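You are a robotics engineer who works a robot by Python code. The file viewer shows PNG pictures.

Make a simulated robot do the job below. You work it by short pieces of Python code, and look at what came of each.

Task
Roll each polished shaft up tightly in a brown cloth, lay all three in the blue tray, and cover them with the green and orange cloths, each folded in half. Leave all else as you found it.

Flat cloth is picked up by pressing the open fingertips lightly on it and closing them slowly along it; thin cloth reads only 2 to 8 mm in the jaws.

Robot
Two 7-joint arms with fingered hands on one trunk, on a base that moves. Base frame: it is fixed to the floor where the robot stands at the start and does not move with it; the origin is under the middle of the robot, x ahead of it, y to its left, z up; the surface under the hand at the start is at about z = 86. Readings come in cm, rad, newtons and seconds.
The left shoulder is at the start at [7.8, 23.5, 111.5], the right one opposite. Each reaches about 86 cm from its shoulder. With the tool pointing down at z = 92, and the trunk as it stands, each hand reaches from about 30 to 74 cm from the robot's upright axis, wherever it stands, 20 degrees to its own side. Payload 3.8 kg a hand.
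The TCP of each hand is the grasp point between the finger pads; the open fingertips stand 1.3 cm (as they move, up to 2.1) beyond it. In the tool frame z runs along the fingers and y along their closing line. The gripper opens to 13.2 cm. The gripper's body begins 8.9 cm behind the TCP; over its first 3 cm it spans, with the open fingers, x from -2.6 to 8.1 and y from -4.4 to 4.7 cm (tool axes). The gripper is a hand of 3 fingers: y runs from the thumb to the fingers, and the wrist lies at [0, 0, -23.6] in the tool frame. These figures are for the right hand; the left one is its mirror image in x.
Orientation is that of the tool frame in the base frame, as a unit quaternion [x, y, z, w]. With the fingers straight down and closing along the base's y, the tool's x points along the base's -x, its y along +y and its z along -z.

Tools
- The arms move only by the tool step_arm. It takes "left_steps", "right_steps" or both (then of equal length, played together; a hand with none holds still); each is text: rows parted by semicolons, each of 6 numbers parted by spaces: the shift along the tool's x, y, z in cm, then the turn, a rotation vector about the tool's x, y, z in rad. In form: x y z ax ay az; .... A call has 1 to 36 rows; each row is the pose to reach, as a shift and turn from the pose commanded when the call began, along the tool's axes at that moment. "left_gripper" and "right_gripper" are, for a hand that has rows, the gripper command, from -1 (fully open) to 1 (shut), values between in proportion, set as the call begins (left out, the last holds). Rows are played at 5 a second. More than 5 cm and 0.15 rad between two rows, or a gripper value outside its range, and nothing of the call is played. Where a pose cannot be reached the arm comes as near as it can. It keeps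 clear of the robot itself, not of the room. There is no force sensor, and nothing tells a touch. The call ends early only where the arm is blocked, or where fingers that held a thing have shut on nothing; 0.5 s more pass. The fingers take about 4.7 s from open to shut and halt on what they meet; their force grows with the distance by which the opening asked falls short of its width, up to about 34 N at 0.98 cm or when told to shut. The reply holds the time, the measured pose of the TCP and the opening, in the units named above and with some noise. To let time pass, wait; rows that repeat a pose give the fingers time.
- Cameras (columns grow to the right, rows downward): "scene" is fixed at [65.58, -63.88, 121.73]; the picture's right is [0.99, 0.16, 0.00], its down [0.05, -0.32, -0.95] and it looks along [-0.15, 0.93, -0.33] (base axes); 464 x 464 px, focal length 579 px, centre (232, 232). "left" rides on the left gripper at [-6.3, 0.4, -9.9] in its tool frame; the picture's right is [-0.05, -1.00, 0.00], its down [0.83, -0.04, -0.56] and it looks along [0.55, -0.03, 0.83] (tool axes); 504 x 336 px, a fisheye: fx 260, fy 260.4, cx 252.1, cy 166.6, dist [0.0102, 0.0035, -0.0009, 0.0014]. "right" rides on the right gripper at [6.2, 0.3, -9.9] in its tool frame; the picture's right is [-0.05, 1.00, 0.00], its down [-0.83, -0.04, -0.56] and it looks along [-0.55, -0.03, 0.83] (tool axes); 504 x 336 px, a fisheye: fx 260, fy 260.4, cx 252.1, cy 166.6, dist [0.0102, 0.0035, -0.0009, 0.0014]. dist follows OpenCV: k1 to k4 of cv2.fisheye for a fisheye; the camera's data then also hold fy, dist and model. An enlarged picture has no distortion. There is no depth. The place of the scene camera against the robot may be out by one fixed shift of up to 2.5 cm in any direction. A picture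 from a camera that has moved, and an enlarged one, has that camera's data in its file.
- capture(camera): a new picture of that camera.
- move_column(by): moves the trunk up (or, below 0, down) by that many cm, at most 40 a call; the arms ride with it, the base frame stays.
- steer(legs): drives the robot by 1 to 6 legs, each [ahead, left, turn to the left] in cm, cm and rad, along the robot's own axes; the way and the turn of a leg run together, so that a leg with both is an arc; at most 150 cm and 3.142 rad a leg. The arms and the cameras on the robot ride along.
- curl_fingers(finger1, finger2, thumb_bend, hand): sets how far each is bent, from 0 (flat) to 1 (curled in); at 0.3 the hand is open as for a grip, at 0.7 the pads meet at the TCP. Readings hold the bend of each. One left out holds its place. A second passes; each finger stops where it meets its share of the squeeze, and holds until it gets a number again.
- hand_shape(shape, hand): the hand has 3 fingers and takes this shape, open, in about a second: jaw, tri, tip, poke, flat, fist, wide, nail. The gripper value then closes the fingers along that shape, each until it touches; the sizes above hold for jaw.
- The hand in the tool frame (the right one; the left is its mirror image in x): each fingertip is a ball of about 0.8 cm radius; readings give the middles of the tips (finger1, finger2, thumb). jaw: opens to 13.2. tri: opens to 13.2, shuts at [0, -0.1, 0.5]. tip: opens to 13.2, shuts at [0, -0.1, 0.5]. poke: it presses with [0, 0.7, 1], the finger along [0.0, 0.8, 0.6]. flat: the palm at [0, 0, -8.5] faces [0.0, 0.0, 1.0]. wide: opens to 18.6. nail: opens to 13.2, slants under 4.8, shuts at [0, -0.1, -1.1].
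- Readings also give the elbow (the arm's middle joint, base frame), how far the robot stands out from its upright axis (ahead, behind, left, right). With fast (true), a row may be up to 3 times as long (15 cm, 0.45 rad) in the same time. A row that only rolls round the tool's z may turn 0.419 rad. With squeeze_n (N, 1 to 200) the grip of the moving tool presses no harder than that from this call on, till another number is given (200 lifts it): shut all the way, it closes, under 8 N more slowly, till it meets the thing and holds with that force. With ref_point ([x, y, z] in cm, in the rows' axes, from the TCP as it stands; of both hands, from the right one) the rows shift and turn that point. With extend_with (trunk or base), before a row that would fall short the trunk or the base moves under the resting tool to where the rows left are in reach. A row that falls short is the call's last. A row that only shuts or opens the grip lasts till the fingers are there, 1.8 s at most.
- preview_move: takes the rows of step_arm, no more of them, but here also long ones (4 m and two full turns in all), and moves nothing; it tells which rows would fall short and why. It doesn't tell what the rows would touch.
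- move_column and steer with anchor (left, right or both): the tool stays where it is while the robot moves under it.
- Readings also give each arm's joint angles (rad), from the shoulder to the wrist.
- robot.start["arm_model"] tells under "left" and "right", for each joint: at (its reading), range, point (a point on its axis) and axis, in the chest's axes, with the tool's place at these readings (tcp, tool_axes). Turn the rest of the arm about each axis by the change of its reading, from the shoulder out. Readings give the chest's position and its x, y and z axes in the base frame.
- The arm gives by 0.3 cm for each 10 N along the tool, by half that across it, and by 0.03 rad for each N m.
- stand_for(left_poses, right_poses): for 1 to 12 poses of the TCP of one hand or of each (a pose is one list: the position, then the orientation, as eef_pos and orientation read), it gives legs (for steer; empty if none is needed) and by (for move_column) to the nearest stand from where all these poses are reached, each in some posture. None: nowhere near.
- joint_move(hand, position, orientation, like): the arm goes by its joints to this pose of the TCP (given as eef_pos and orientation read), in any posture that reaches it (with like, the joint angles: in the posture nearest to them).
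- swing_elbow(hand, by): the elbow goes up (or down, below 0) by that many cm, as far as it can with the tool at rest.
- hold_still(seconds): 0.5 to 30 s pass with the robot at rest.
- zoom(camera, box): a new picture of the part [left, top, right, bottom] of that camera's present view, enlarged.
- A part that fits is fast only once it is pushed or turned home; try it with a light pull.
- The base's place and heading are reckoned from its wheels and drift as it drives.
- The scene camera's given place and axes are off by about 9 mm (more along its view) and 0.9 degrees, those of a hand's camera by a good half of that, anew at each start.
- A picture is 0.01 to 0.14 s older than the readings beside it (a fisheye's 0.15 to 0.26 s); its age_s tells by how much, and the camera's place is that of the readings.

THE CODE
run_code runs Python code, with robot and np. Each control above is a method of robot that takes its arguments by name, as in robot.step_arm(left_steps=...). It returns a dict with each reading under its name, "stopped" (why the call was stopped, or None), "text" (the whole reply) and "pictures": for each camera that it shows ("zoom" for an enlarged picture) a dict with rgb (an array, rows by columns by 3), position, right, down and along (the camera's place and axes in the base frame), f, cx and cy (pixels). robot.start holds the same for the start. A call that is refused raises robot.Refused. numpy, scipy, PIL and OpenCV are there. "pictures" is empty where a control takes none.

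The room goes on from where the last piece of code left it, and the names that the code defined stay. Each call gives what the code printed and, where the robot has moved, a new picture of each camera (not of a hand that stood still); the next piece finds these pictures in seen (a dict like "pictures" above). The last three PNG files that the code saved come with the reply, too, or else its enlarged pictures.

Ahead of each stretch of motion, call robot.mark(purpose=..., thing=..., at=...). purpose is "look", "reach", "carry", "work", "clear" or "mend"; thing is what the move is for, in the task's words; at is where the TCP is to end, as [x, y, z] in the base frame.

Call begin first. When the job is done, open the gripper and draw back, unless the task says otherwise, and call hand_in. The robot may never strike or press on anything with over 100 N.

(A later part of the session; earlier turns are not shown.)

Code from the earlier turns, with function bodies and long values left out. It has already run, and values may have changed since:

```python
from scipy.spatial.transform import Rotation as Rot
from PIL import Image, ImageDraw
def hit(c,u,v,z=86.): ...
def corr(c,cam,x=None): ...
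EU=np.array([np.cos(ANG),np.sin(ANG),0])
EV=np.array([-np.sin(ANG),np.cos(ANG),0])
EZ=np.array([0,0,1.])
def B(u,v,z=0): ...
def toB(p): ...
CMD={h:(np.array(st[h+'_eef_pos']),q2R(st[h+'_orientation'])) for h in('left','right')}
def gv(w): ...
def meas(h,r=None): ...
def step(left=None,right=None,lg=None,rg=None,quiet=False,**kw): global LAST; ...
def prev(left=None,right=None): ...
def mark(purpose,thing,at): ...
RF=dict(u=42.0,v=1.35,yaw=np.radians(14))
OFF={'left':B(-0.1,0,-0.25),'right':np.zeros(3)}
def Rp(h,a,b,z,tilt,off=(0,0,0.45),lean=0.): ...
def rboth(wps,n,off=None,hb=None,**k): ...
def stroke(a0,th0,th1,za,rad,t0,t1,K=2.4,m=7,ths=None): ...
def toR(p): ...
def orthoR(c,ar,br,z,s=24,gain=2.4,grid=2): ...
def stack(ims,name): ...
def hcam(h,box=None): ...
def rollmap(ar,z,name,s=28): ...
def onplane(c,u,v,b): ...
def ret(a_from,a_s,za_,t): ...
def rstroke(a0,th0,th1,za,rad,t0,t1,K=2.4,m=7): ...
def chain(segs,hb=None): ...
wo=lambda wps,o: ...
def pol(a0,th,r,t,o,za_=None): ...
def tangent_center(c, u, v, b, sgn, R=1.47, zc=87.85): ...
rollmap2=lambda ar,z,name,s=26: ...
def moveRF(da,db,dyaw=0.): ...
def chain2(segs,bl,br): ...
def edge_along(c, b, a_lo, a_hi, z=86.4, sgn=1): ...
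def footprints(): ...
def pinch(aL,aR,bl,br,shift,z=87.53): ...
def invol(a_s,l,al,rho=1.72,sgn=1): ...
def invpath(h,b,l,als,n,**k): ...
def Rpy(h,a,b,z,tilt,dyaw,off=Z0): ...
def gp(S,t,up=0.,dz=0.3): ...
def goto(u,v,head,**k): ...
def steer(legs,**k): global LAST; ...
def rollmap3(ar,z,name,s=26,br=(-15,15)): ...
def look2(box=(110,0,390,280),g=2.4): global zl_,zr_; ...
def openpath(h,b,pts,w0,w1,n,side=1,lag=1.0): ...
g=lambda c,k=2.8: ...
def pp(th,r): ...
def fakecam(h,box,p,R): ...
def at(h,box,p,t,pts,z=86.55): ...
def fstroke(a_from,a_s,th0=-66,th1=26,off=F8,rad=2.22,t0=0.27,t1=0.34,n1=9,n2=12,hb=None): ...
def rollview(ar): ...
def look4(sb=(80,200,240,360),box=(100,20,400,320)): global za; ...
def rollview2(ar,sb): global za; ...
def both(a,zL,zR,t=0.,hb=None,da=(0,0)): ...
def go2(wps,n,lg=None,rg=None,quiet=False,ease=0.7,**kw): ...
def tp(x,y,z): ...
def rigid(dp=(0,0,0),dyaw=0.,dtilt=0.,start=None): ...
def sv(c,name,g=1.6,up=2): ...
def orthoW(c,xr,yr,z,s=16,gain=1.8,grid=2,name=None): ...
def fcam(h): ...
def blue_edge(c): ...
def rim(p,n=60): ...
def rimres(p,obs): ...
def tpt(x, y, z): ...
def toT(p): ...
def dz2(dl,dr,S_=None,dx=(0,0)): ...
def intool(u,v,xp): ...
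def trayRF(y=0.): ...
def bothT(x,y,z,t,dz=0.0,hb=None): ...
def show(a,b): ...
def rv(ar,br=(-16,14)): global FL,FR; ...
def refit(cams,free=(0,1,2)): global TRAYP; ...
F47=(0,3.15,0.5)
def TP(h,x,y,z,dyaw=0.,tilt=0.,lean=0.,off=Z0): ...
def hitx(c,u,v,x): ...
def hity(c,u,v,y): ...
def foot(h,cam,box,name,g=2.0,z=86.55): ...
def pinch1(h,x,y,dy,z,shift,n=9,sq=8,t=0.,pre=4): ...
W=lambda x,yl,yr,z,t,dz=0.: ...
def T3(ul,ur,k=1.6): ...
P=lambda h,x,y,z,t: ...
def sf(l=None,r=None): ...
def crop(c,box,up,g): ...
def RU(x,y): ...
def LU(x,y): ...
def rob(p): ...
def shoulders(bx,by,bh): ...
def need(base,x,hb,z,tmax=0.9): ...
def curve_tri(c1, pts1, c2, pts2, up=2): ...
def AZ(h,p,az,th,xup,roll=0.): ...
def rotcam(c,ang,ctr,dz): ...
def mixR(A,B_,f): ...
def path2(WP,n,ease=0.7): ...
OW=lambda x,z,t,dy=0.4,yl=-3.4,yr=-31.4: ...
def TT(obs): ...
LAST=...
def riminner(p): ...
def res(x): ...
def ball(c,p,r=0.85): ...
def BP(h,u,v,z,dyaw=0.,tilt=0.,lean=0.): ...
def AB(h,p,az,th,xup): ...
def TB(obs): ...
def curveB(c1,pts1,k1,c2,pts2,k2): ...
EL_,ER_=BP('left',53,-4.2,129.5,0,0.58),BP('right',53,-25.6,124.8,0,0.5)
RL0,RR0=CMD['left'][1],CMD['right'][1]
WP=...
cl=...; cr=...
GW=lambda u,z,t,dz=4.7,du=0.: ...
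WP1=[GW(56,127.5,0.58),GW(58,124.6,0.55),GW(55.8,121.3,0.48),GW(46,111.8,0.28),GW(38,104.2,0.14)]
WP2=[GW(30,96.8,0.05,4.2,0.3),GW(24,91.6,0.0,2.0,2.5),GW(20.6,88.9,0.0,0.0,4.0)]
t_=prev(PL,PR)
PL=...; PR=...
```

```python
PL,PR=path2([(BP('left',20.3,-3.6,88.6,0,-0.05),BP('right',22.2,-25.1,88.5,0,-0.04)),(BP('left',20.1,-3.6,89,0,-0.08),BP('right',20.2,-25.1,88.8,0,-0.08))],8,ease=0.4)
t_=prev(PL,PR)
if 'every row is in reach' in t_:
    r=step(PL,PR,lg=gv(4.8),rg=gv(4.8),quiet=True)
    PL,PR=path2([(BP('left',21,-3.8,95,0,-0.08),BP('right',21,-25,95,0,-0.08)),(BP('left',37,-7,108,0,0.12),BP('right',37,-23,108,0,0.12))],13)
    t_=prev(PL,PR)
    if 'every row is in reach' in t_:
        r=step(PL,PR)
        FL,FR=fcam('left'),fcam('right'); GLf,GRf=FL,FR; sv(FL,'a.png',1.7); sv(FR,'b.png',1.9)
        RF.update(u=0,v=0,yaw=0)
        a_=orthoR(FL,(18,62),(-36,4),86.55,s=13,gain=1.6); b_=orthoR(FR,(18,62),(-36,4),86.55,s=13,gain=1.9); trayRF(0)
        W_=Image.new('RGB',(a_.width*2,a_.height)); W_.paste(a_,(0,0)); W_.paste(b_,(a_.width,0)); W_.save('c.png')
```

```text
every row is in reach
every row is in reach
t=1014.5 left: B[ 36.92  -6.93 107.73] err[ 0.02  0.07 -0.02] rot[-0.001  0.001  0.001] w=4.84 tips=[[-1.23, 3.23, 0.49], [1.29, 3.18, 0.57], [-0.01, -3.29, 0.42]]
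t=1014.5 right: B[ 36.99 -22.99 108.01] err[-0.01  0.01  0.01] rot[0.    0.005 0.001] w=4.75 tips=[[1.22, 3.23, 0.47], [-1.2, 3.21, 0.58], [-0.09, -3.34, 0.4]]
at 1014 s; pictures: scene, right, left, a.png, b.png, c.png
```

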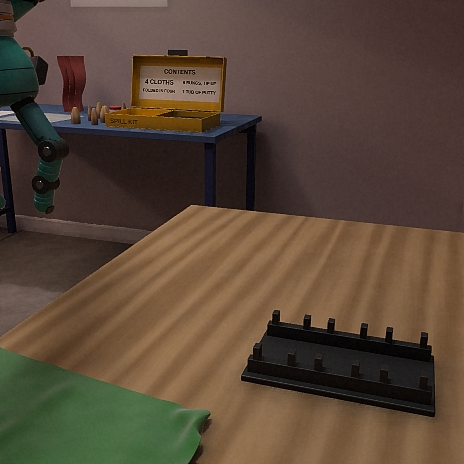

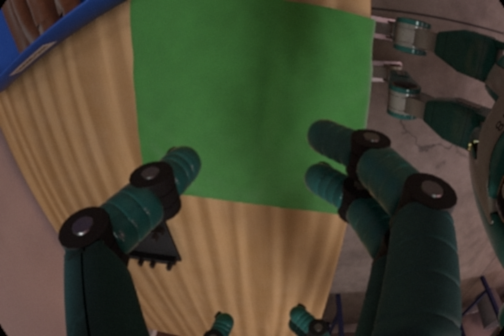

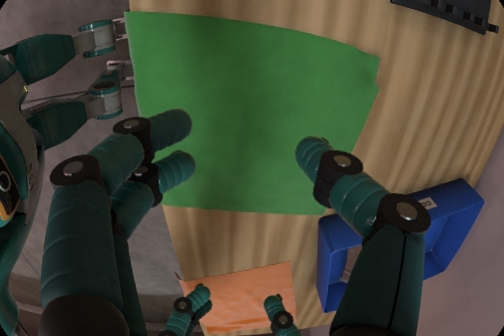

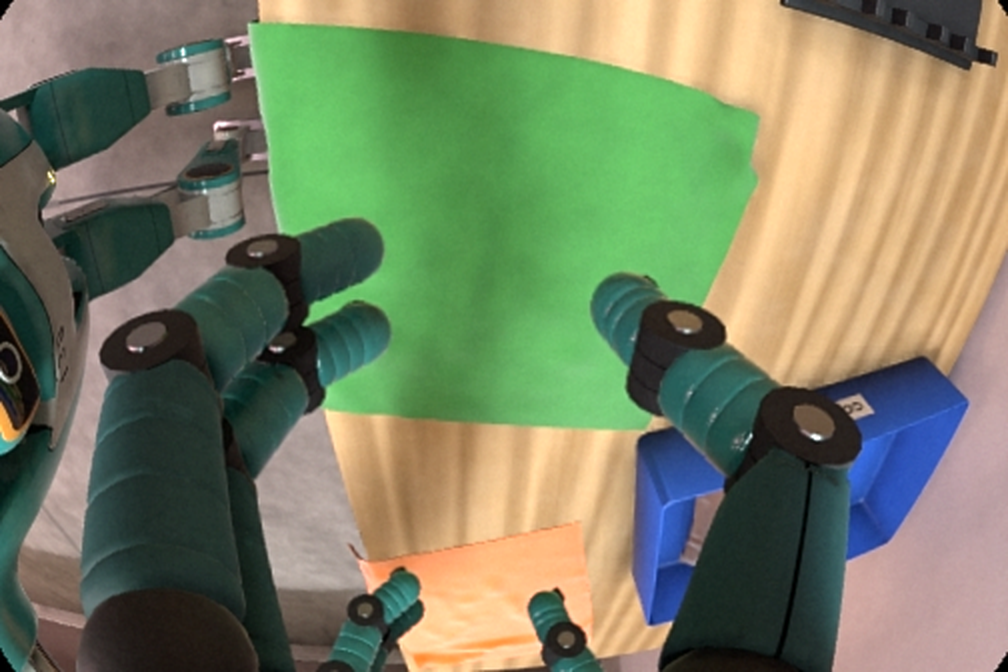

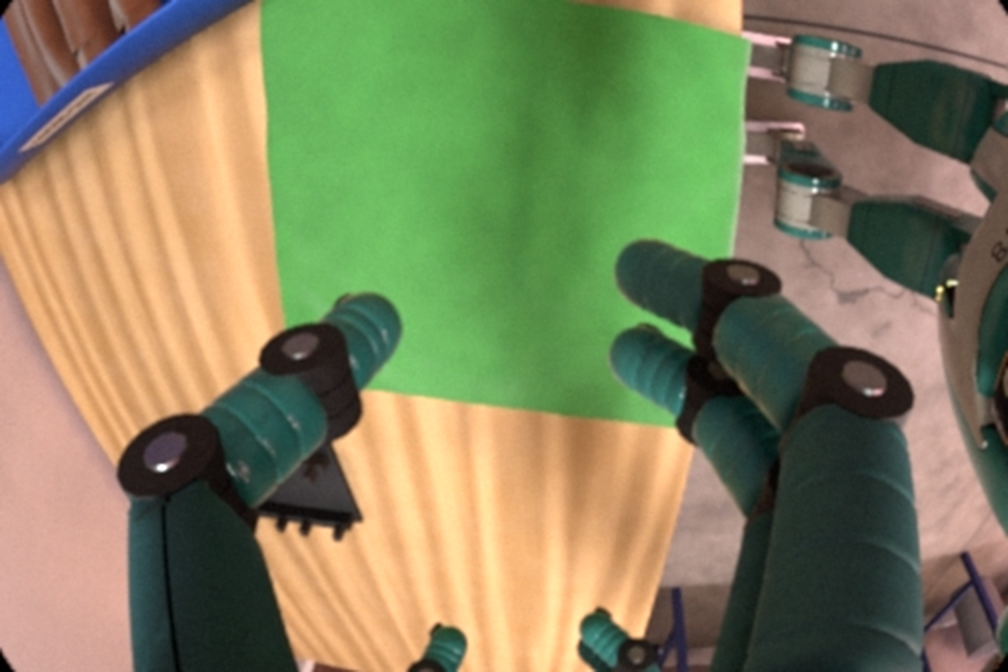

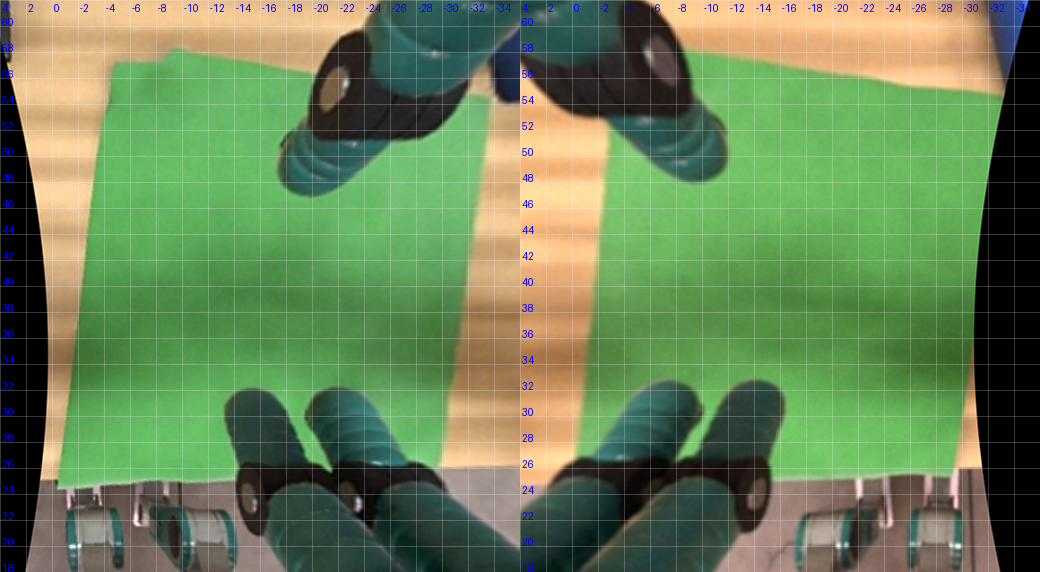

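```python
SC=robot.capture(camera='scene')['pictures']['scene']; sv(SC,'a.png',1.3,2)
FL,FR=fcam('left'),fcam('right'); sv(FL,'b.png',1.6,2); sv(FR,'c.png',1.8,2)
print(LAST['text'])
```

```text
t: 1014.5
left_eef_pos: [35.29, -12.87, 107.73]
left_orientation: [-0.646, 0.761, -0.046, 0.038]
left_grip_width: 4.84
left_shape: jaw
left_bend: [0.55, 0.55, 0.55]
left_fingertips: [[-1.23, 3.23, 0.49], [1.29, 3.18, 0.57], [-0.01, -3.29, 0.42]]
left_joint angles: [2.62, 1.056, -1.738, 1.813, -1.042, 1.436, 1.183]
left_elbow: [23.19, 16.0, 132.11]
right_eef_pos: [32.74, -28.72, 108.01]
right_orientation: [-0.646, 0.761, -0.044, 0.037]
right_grip_width: 4.75
right_shape: jaw
right_bend: [0.56, 0.55, 0.55]
right_fingertips: [[1.22, 3.23, 0.47], [-1.2, 3.21, 0.58], [-0.09, -3.34, 0.4]]
right_joint angles: [2.506, 1.004, -1.562, 1.778, 2.039, -1.531, -1.859]
right_elbow: [14.79, -54.0, 130.1]
left joints allow a turn about the tool's z of: [4.363, -1.92]
right joints allow a turn about the tool's z of: [5.061, -1.222]
trunk travel left (down, up): [-40.4, 7.7]
robot x, y, heading: [-11.58, -15.17, -0.146]
stands out: [53.0, 28.0, 43.0, 41.0]
chest position: [-8.66, -15.39, 110.51]
chest axes: [[0.9083, -0.1369, -0.3953], [0.1491, 0.9888, 0.0], [0.3908, -0.0589, 0.9186]]
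at 1014 s; pictures: a.png, b.png, c.png
```

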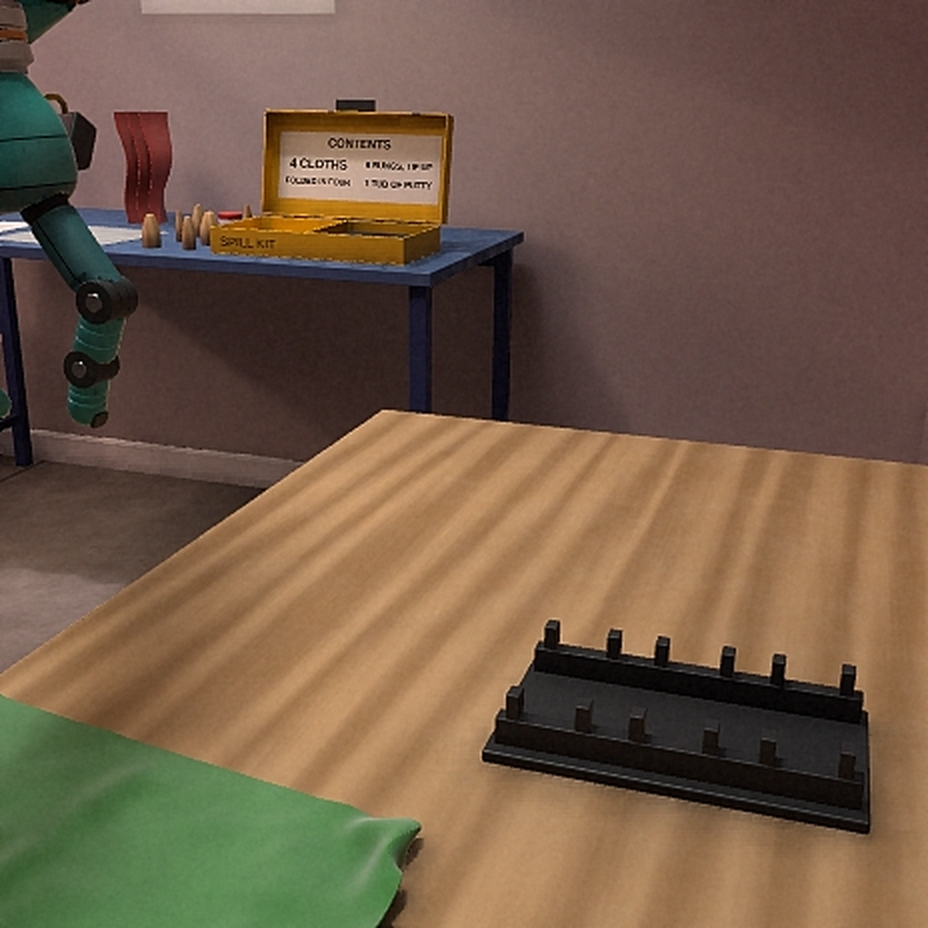

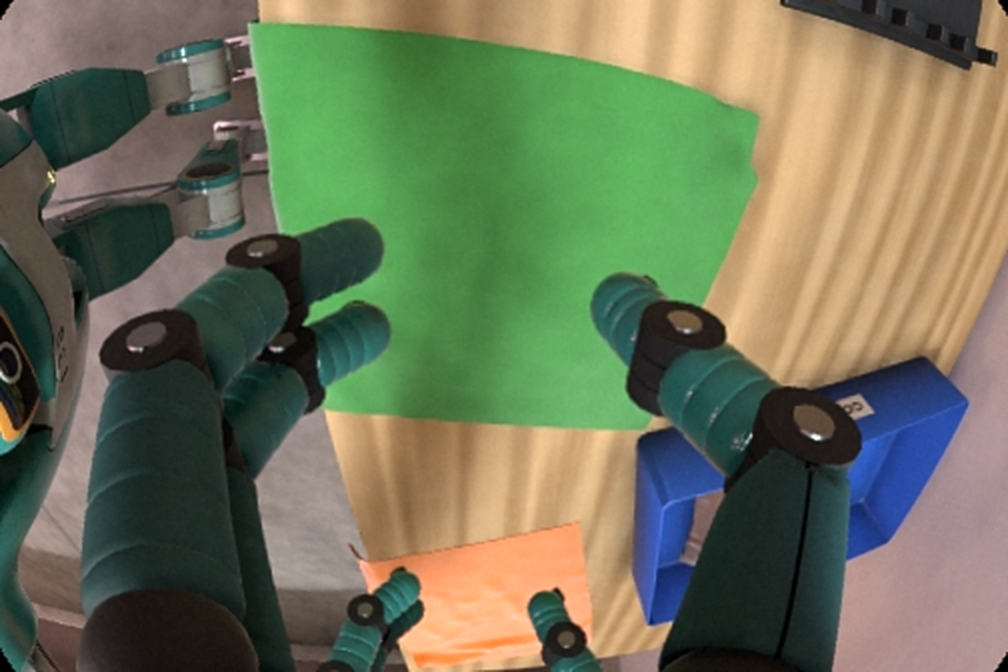

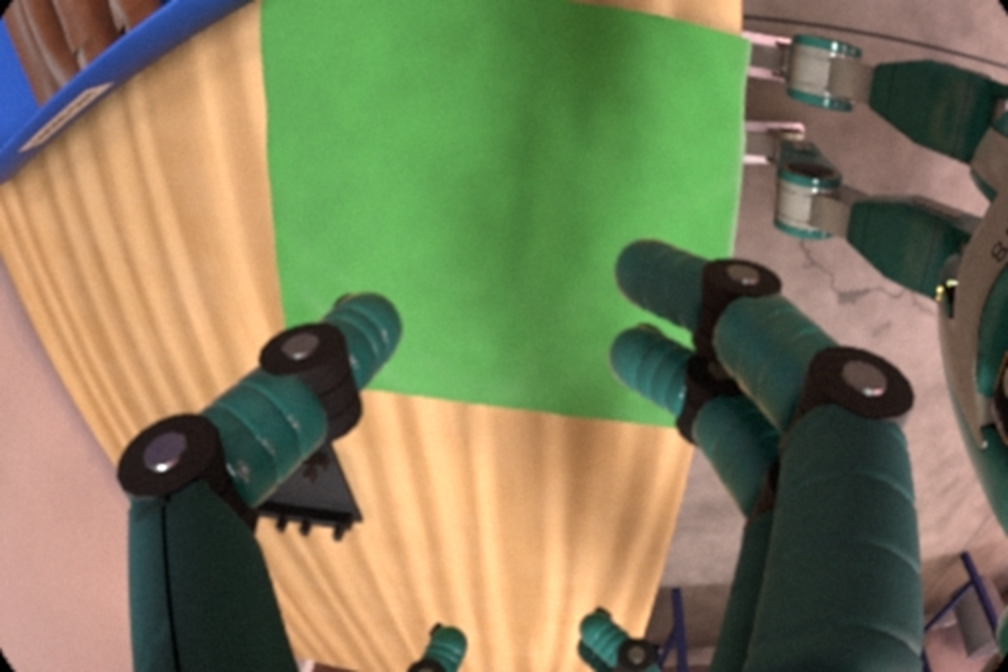

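```python
leg=goto(8.3,-46,-0.075); print(leg)
mark('mend','third rolled shaft, its flap lies open in the tray',tpt(14,0,101))
r=steer([leg])
for h in('left','right'): print(h,toT(meas(h)[0]).round(2))
FL,FR=fcam('left'),fcam('right'); sv(FL,'b.png',1.6,2); sv(FR,'c.png',1.8,2)
```

```text
[15.665260527352983, -30.030217473813025, 0.071]
None [-0.37, -45.34, -0.069] [  7.04 -44.79   0.  ]
left [ 52.52 -31.51 107.72]
right [ 53.79 -47.56 108.  ]
left [ -1.28  16.31 107.72]
right [ -3.42   0.35 108.  ]
at 1018 s; pictures: scene, right, left, b.png, c.png
```

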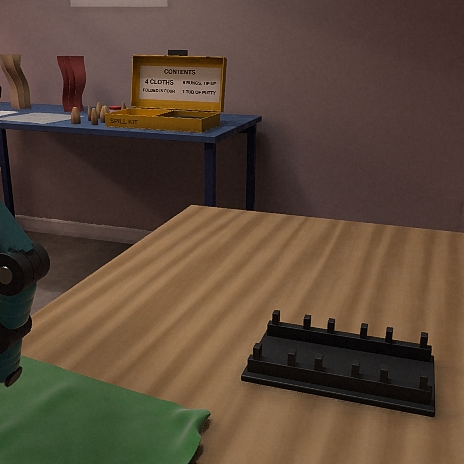

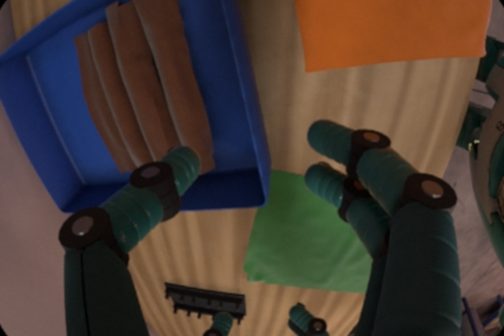

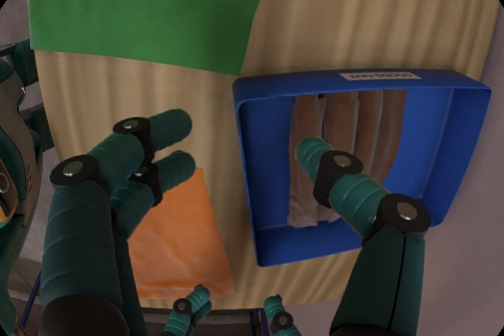

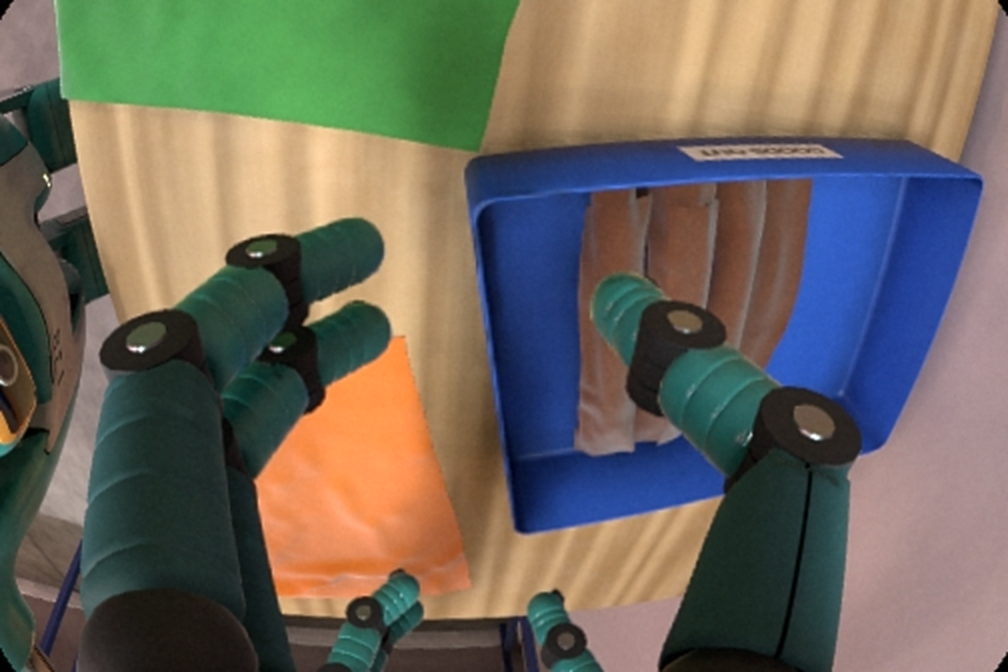

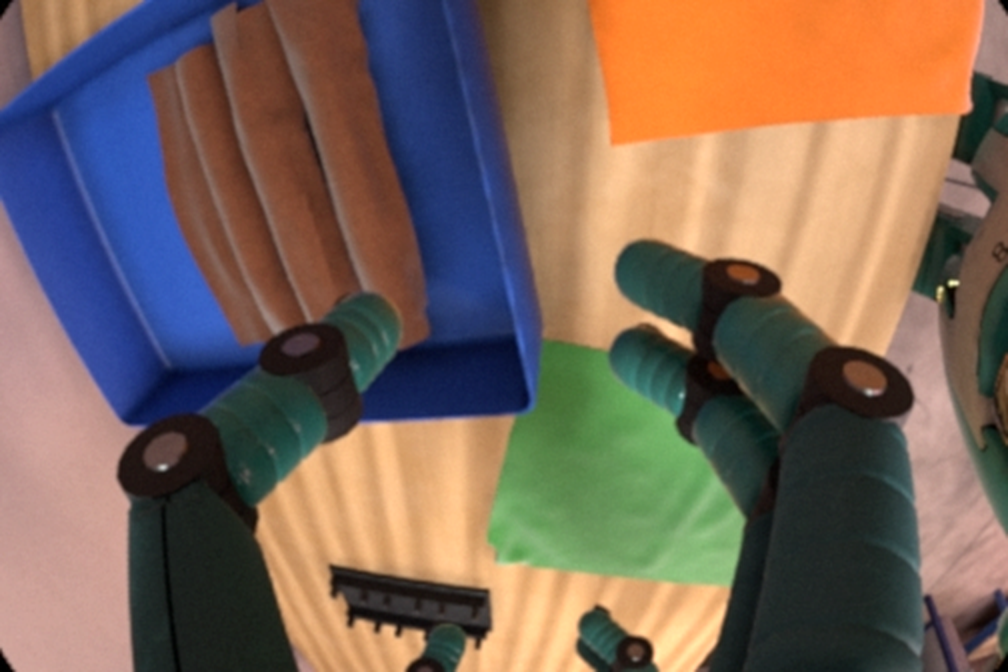

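```python
base=LAST['robot x, y, heading']
for x in (19,22,25,28,30): print(x,need(base,x,5,91),need(base,x,8.5,94))
PL,PR=path2([W(6,10.5,-2.5,105.5,0.14),W(15.5,5.2,-5.2,100.5,0.18)],n=13)
t_=prev(PL,PR)
if 'every row is in reach' in t_:
    mark('mend','third rolled shaft, its flap lies open in the tray',PR[-1][0])
    r=step(left=PL,right=PR,lg=gv(4.75),rg=gv(4.9))
    FL,FR=fcam('left'),fcam('right'); sv(FL,'a.png',1.8,2); sv(FR,'b.png',2.2,2)
    p=refit([FL,FR])
```

```text
19 0.07 0.01
22 0.2 0.13
25 0.33 0.26
28 0.46 0.39
30 0.56 0.48
every row is in reach
t=1021.0 left: B[ 71.11 -38.75 100.24] err[-0.05  0.09 -0.01] rot[-0.002  0.001  0.003] w=4.84 tips=[[-1.23, 3.23, 0.49], [1.29, 3.18, 0.57], [-0.01, -3.29, 0.42]]
t=1021.0 right: B[ 73.43 -49.   100.53] err[-0.03  0.01  0.03] rot[0.003 0.006 0.   ] w=4.79 tips=[[1.22, 3.23, 0.47], [-1.2, 3.21, 0.58], [-0.09, -3.34, 0.4]]
fit [ 66.546 -54.326   0.061  18.315  13.847  94.902] was [ 66.528 -55.039   0.048  18.315  13.847  94.902] 900 1318
at 1021 s; pictures: scene, right, left, a.png, b.png
```

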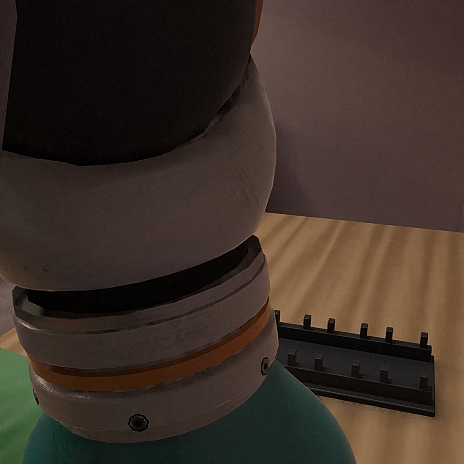

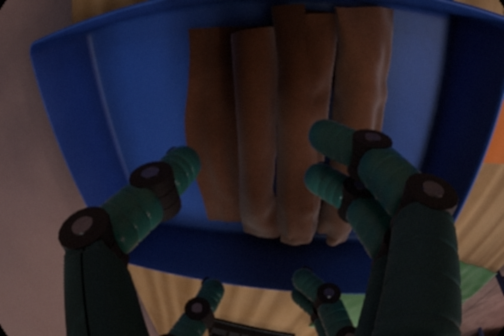

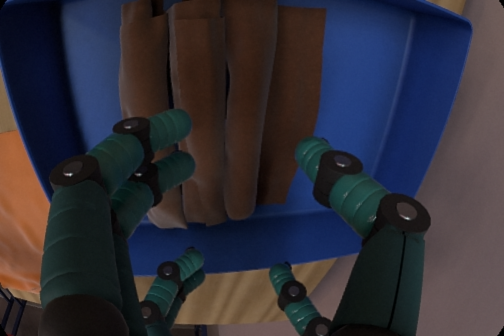

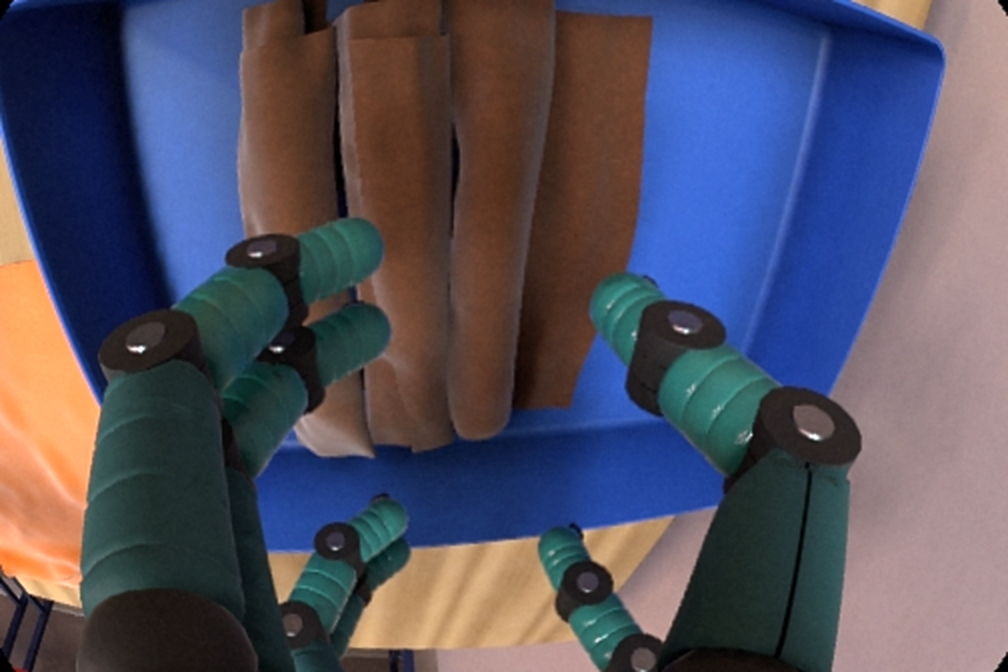

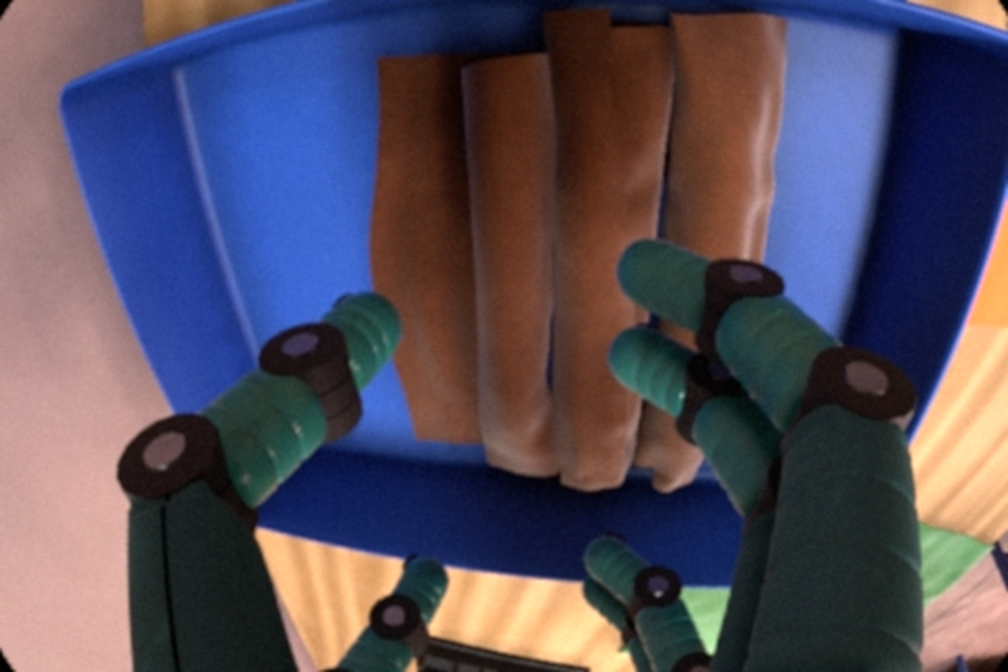

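```python
TRAYP=p.copy(); trayRF(0)
ZL=hcam('left',(100,0,340,240)); ZR=hcam('right',(170,0,410,240))
def enh(c,name,up=2,lo=0.0,hi=None,gam=1.0):
    a=c['rgb'].astype(float); 
    hi=np.percentile(a[...,0],99.5) if hi is None else hi
    a=np.clip((a-lo)/(hi-lo),0,1)**gam*255
    im=Image.fromarray(a.astype(np.uint8)); im=im.resize((int(im.width*up),int(im.height*up)),Image.LANCZOS); im.save(name); return im
print(ZL['rgb'].shape)
enh(ZL,'a.png',2.5); enh(ZR,'b.png',2.5)
stack([orthoR(c,(4,28),(-16,16),89.3,s=24,gain=2.8) for c in(FL,FR)],'c.png')
```

```text
(504, 504, 3)
at 1021 s; pictures: a.png, b.png, c.png
```

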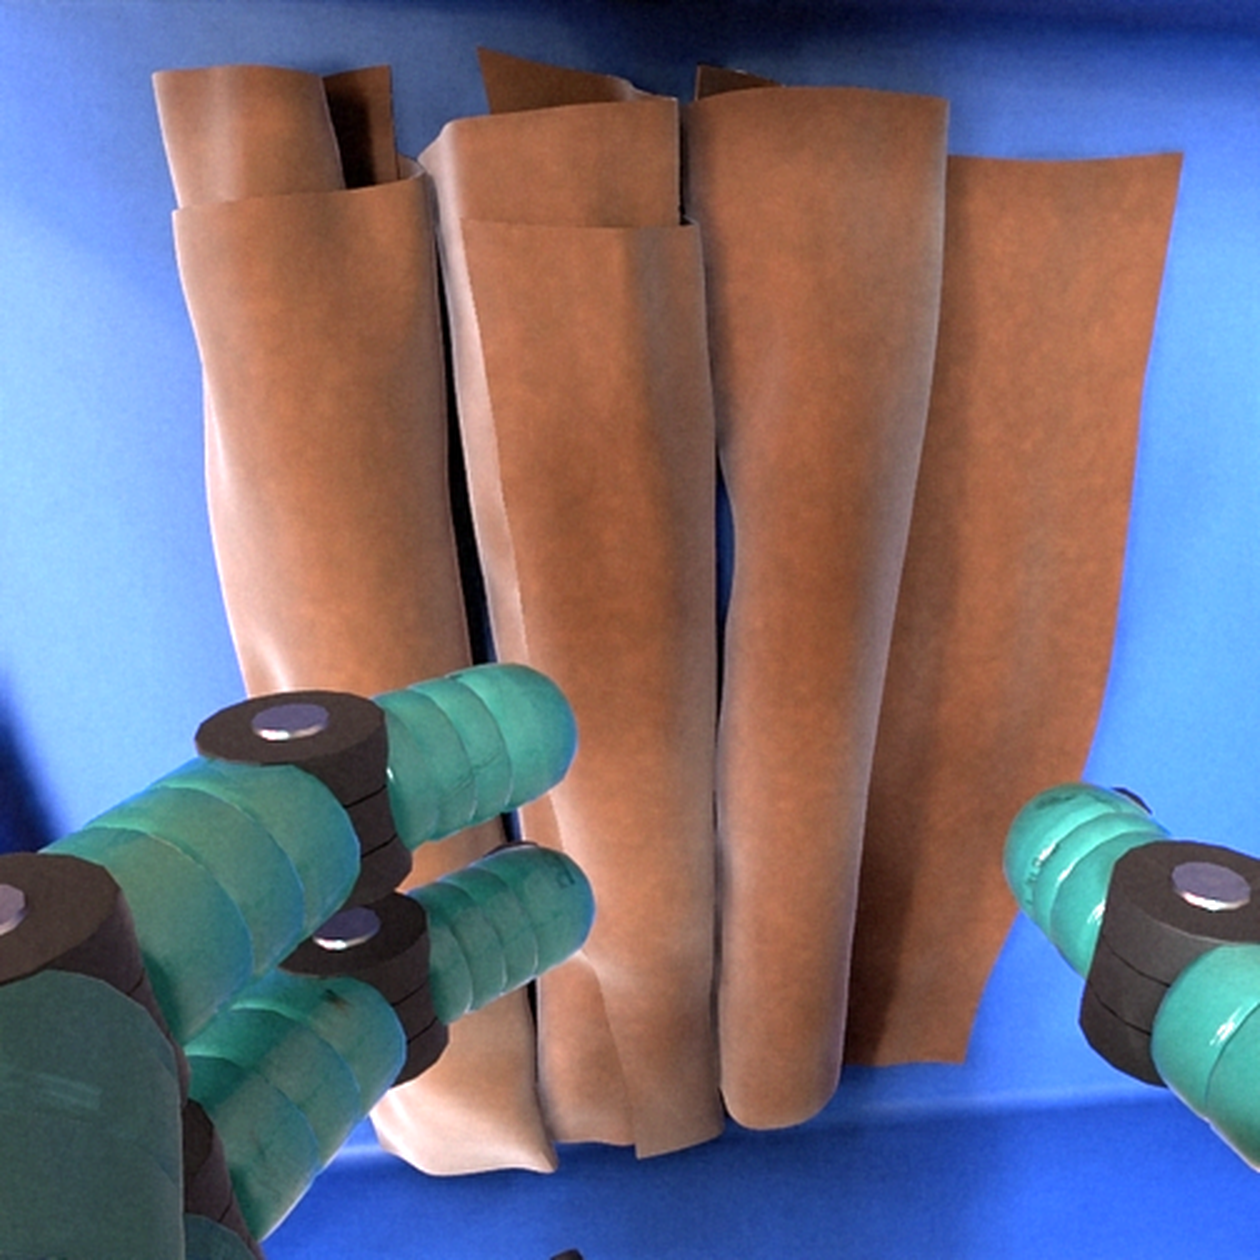

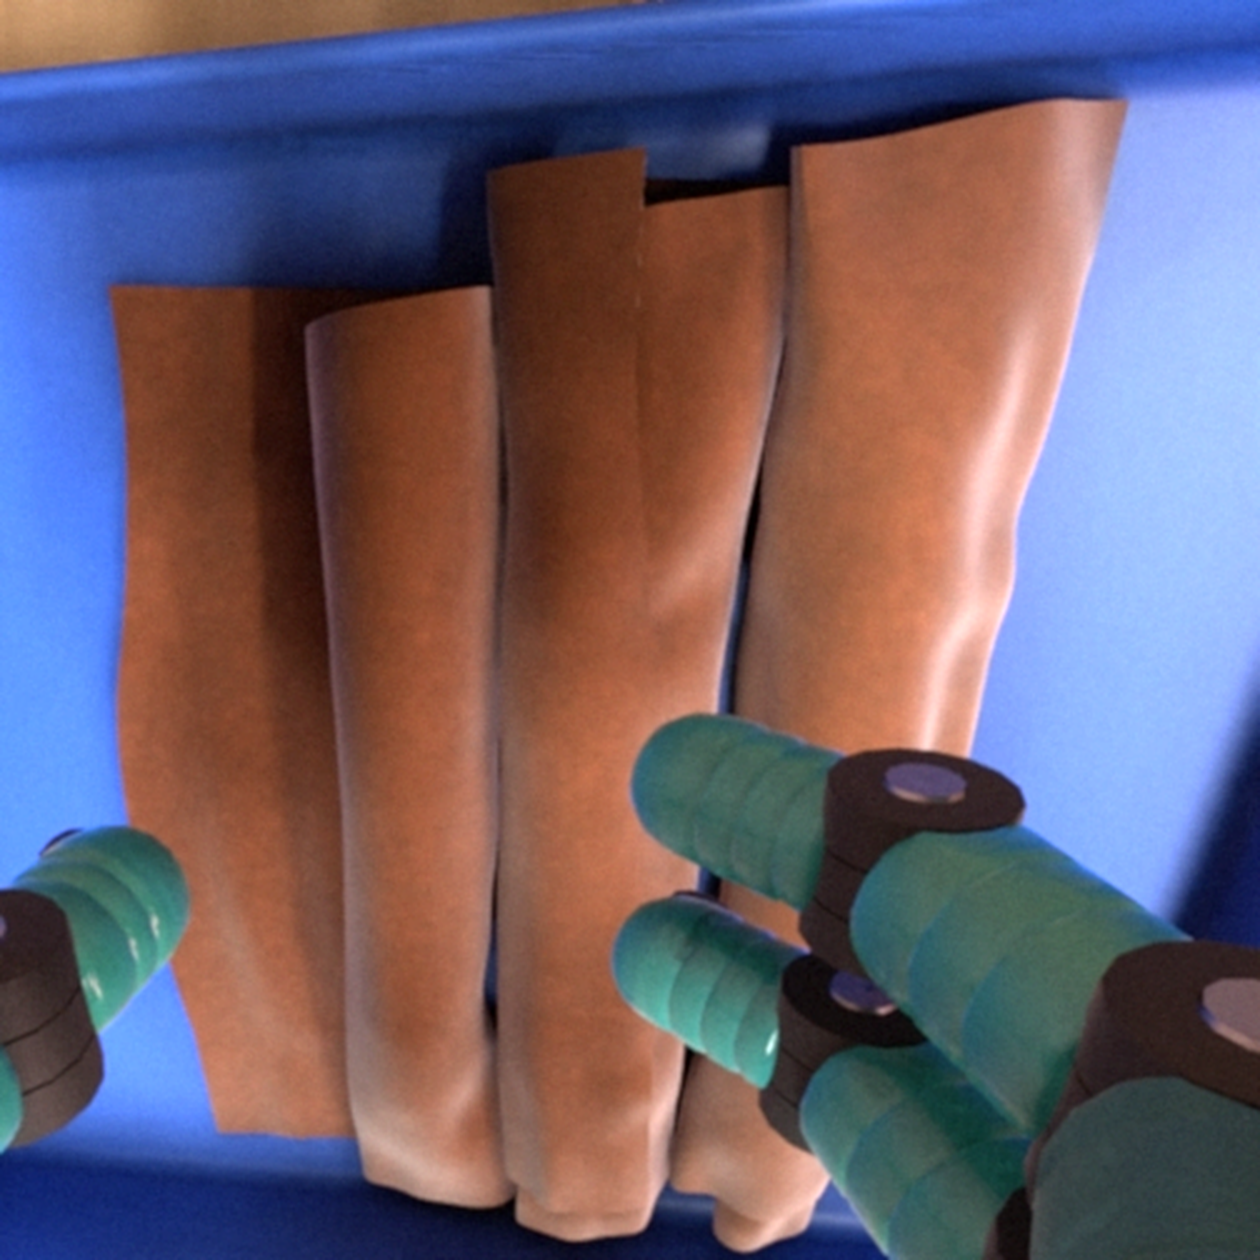

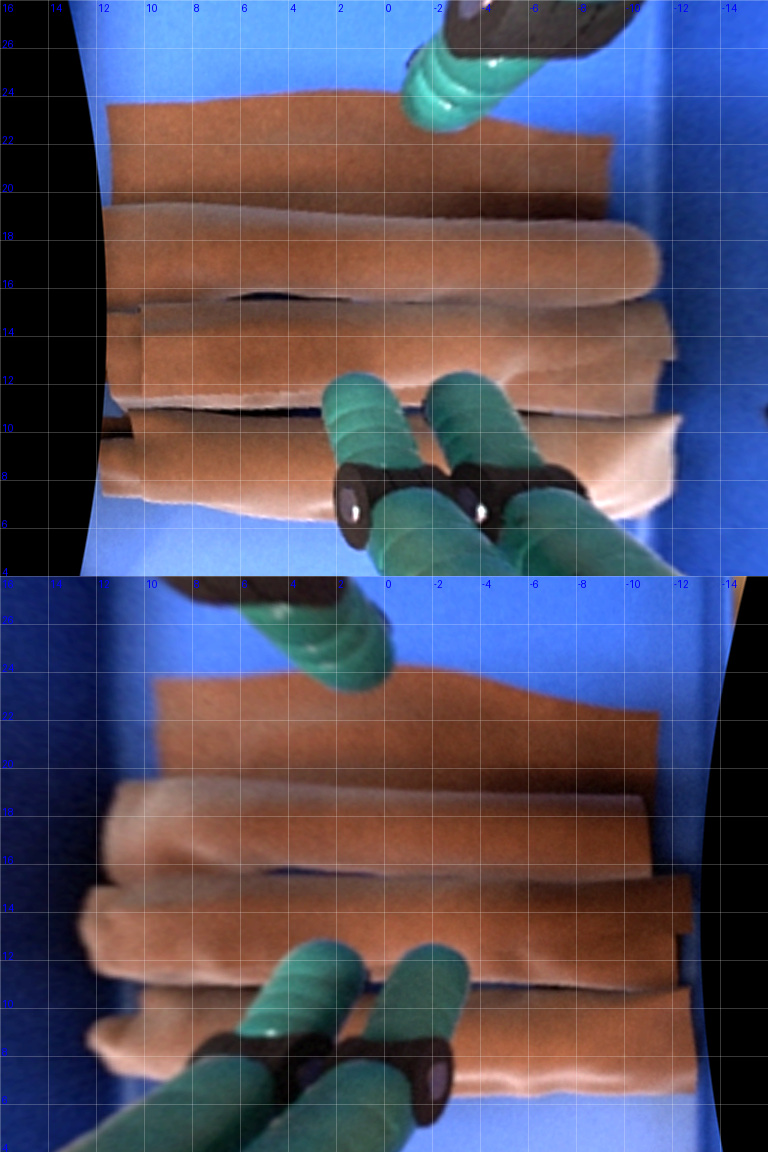

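```python
print('flap left corner',TT([(ZL,1182,154,2.5),(ZR,218,1130,2.5)]))
print('flap right corner',TT([(ZL,965,1062,2.5),(ZR,111,286,2.5)]))
print('A flap right corner',TT([(ZL,638,1158,2.5),(ZR,644,149,2.5)]))
print('B right end far corner',TT([(ZL,555,1168,2.5),(ZR,796,147,2.5)]))
for nm,c,pts in(('flap edge L',ZL,[(1182,154),(1145,370),(1125,560),(1100,720),(1000,950),(965,1062)]),('flap edge R',ZR,[(111,286),(127,450),(118,720),(130,820),(175,975),(218,1130)])):
    print(nm,[toT(hit(c,u/2.5,v/2.5,86.9)).round(1).tolist() for u,v in pts])
# silhouettes of C at the axis height
for nm,c,pts in(('C far L',ZL,[(947,160),(925,420),(895,640),(862,860),(842,1060)]),('C near L',ZL,[(720,440),(735,550),(722,740),(720,1080)]),('C far R',ZR,[(306,330),(322,560),(340,820),(350,1100)]),('C near R',ZR,[(492,290),(497,600),(490,950)]),
                 ('A far L',ZL,[(700,240),(716,450),(716,700)]),('A near L',ZL,[(440,230),(460,480),(490,650),(540,1000)]),('B far L',ZL,[(432,200),(447,480),(470,650),(532,1000)]),('B near L',ZL,[(176,215),(205,420),(225,600)]),('B R far',ZR,[(790,300),(755,540),(735,700)]),('B R near',ZR,[(1100,220),(1018,520),(1010,590),(975,740)])):
    print(nm,[toT(hit(c,u/2.5,v/2.5,88.6)).round(1).tolist()[:2] for u,v in pts])
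print(toT(ZL['position']),toT(ZR['position']))
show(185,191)
```

```text
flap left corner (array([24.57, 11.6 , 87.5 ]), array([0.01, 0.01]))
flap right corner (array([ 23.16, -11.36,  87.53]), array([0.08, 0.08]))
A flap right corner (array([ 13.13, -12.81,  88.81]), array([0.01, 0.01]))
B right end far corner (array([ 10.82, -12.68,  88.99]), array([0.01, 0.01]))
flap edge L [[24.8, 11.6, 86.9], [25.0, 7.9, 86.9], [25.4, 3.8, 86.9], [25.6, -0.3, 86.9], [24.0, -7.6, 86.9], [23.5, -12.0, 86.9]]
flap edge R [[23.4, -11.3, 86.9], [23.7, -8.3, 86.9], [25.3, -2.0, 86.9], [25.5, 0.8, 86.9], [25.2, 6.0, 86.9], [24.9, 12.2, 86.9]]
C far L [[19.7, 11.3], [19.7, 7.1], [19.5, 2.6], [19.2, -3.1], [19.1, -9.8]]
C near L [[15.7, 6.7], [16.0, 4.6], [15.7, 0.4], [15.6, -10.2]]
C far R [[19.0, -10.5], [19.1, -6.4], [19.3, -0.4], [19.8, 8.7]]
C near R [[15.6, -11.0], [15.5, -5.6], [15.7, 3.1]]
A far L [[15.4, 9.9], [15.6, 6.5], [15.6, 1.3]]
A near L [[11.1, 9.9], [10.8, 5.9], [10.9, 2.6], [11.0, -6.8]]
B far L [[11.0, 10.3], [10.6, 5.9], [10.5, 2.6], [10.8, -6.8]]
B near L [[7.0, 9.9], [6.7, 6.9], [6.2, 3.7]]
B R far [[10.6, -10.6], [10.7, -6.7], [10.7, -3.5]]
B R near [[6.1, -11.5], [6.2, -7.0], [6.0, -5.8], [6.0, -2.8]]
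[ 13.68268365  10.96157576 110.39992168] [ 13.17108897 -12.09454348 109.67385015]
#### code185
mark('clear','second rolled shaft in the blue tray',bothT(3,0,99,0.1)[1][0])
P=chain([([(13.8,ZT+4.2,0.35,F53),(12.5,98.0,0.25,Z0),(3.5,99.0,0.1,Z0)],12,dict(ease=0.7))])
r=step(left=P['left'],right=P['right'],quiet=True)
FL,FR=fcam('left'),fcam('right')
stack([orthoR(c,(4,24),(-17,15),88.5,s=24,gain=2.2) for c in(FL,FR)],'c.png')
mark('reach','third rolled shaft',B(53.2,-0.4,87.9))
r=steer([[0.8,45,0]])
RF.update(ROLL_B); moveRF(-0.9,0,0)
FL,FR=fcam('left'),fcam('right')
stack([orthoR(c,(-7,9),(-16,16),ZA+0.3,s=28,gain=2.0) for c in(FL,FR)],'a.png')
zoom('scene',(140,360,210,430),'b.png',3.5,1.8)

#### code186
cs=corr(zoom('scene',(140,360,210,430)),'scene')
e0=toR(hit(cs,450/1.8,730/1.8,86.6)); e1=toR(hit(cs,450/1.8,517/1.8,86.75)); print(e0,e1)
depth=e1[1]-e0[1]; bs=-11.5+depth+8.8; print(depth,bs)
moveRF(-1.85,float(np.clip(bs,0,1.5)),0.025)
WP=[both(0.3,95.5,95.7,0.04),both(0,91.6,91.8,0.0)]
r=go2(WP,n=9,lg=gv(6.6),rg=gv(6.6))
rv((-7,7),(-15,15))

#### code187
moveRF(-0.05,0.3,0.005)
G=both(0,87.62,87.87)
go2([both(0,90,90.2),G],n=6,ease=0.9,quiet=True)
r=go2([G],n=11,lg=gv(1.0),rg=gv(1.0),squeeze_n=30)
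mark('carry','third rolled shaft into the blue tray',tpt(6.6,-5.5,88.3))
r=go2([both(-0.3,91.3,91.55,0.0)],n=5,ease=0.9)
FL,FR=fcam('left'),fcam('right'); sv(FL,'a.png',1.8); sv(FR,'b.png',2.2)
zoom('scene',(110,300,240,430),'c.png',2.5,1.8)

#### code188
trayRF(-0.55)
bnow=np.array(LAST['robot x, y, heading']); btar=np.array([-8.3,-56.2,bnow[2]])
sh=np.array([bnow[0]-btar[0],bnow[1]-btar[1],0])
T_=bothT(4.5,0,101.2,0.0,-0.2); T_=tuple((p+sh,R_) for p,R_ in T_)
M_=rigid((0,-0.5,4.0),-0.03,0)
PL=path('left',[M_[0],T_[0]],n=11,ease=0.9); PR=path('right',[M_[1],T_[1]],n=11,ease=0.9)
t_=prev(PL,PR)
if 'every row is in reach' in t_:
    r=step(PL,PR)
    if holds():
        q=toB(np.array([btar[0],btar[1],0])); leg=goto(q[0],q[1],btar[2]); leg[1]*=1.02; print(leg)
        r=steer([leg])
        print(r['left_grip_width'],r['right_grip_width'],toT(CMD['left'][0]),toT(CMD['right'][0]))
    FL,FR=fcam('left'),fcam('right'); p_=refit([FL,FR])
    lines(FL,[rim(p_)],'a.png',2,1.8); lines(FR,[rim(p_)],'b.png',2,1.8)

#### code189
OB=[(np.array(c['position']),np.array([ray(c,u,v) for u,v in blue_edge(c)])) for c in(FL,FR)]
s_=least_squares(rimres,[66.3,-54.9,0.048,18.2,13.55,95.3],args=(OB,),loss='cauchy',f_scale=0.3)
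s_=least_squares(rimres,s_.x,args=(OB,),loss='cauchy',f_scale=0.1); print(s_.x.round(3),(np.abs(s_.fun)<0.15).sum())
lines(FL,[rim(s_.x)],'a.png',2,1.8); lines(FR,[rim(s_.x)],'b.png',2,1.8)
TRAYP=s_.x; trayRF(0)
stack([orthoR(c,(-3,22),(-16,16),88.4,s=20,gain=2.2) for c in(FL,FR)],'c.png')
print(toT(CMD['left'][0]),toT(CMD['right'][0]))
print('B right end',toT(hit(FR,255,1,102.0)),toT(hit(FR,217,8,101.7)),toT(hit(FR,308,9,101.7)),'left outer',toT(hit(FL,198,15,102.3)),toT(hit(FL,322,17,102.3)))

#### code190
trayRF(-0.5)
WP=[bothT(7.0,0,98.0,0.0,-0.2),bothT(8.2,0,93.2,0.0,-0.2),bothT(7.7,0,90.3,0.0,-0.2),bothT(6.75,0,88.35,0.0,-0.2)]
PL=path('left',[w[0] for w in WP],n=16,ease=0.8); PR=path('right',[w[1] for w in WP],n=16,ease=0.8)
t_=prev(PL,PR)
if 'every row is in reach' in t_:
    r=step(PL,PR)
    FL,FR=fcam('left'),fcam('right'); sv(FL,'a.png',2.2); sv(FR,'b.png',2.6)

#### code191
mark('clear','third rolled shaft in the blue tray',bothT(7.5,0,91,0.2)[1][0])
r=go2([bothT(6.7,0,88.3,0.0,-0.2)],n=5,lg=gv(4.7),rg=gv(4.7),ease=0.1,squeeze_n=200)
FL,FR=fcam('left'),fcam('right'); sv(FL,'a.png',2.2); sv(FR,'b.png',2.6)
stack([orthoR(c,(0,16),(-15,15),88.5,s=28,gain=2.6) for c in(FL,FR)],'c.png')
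at 1021 s; pictures: none, as the robot has not moved
```

```python
trayRF(0.4); RF['yaw']-=0.03
# in this frame: C's axis
def toRF(p):
    Rz=Rot.from_rotvec(RF['yaw']*EZ).as_matrix(); d=np.array(p)-B(RF['u'],RF['v'],0); return np.array([d@(Rz@EU),d@(Rz@EV),d[2]])
print(toRF(tpt(17.75,5,0)),toRF(tpt(17.35,-5,0)))
q=toB(tpt(17.55,0.4,0)-17.55*(Rot.from_rotvec(RF['yaw']*EZ).as_matrix()@EU)); RF.update(u=float(q[0]),v=float(q[1]))
print(toRF(tpt(17.75,5,0)),toRF(tpt(17.35,-5,0)))
ZT=88.25; a_s=17.55
S=stroke(a_s,-38,21,ZT+0.05,2.24,0.30,0.35,K=2.45,m=6); print(np.round(S,2))
P=chain([(wo([(14.6,94.0,0.25),(15.6,91.2,0.29),S[0]],F47),9,dict(ease=0.6)),(wo(S[1:],F47),10,dict(ease=0.6))])
t_=prev(P['left'],P['right'])
if 'every row is in reach' in t_:
    mark('mend','third rolled shaft: roll its open flap up again',P['right'][-1][0])
    r=step(left=P['left'],right=P['right'])
    FL,FR=fcam('left'),fcam('right'); sv(FL,'a.png',1.8); sv(FR,'b.png',2.2)
    stack([orthoR(c,(8,30),(-15,15),88.6,s=26,gain=2.6) for c in(FL,FR)],'c.png')
```

```text
[17.6040338   5.13035028  0.        ] [17.50416879 -4.87714825  0.        ]
[17.61193071  4.60392926  0.        ] [17.51206569 -5.40356928  0.        ]
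[[16.17 90.07  0.3 ]
 [17.07 90.31  0.31]
 [18.   90.47  0.32]
 [18.96 90.54  0.33]
 [19.93 90.55  0.34]
 [20.91 90.47  0.35]]
every row is in reach
t=1025.3 left: B[ 79.12 -36.33  91.74] err[-0.03  0.03 -0.03] rot[ 0.002  0.005 -0.   ] w=4.84 tips=[[-1.23, 3.23, 0.49], [1.29, 3.18, 0.57], [-0.01, -3.29, 0.42]]
t=1025.3 right: B[ 81.2  -46.11  92.21] err[ 0.04 -0.04  0.19] rot[ 0.002  0.002 -0.003] w=4.88 tips=[[1.16, 3.36, 0.48], [-1.2, 3.31, 0.49], [-0.09, -3.34, 0.4]]
at 1025 s; pictures: scene, right, left, a.png, b.png, c.png
```

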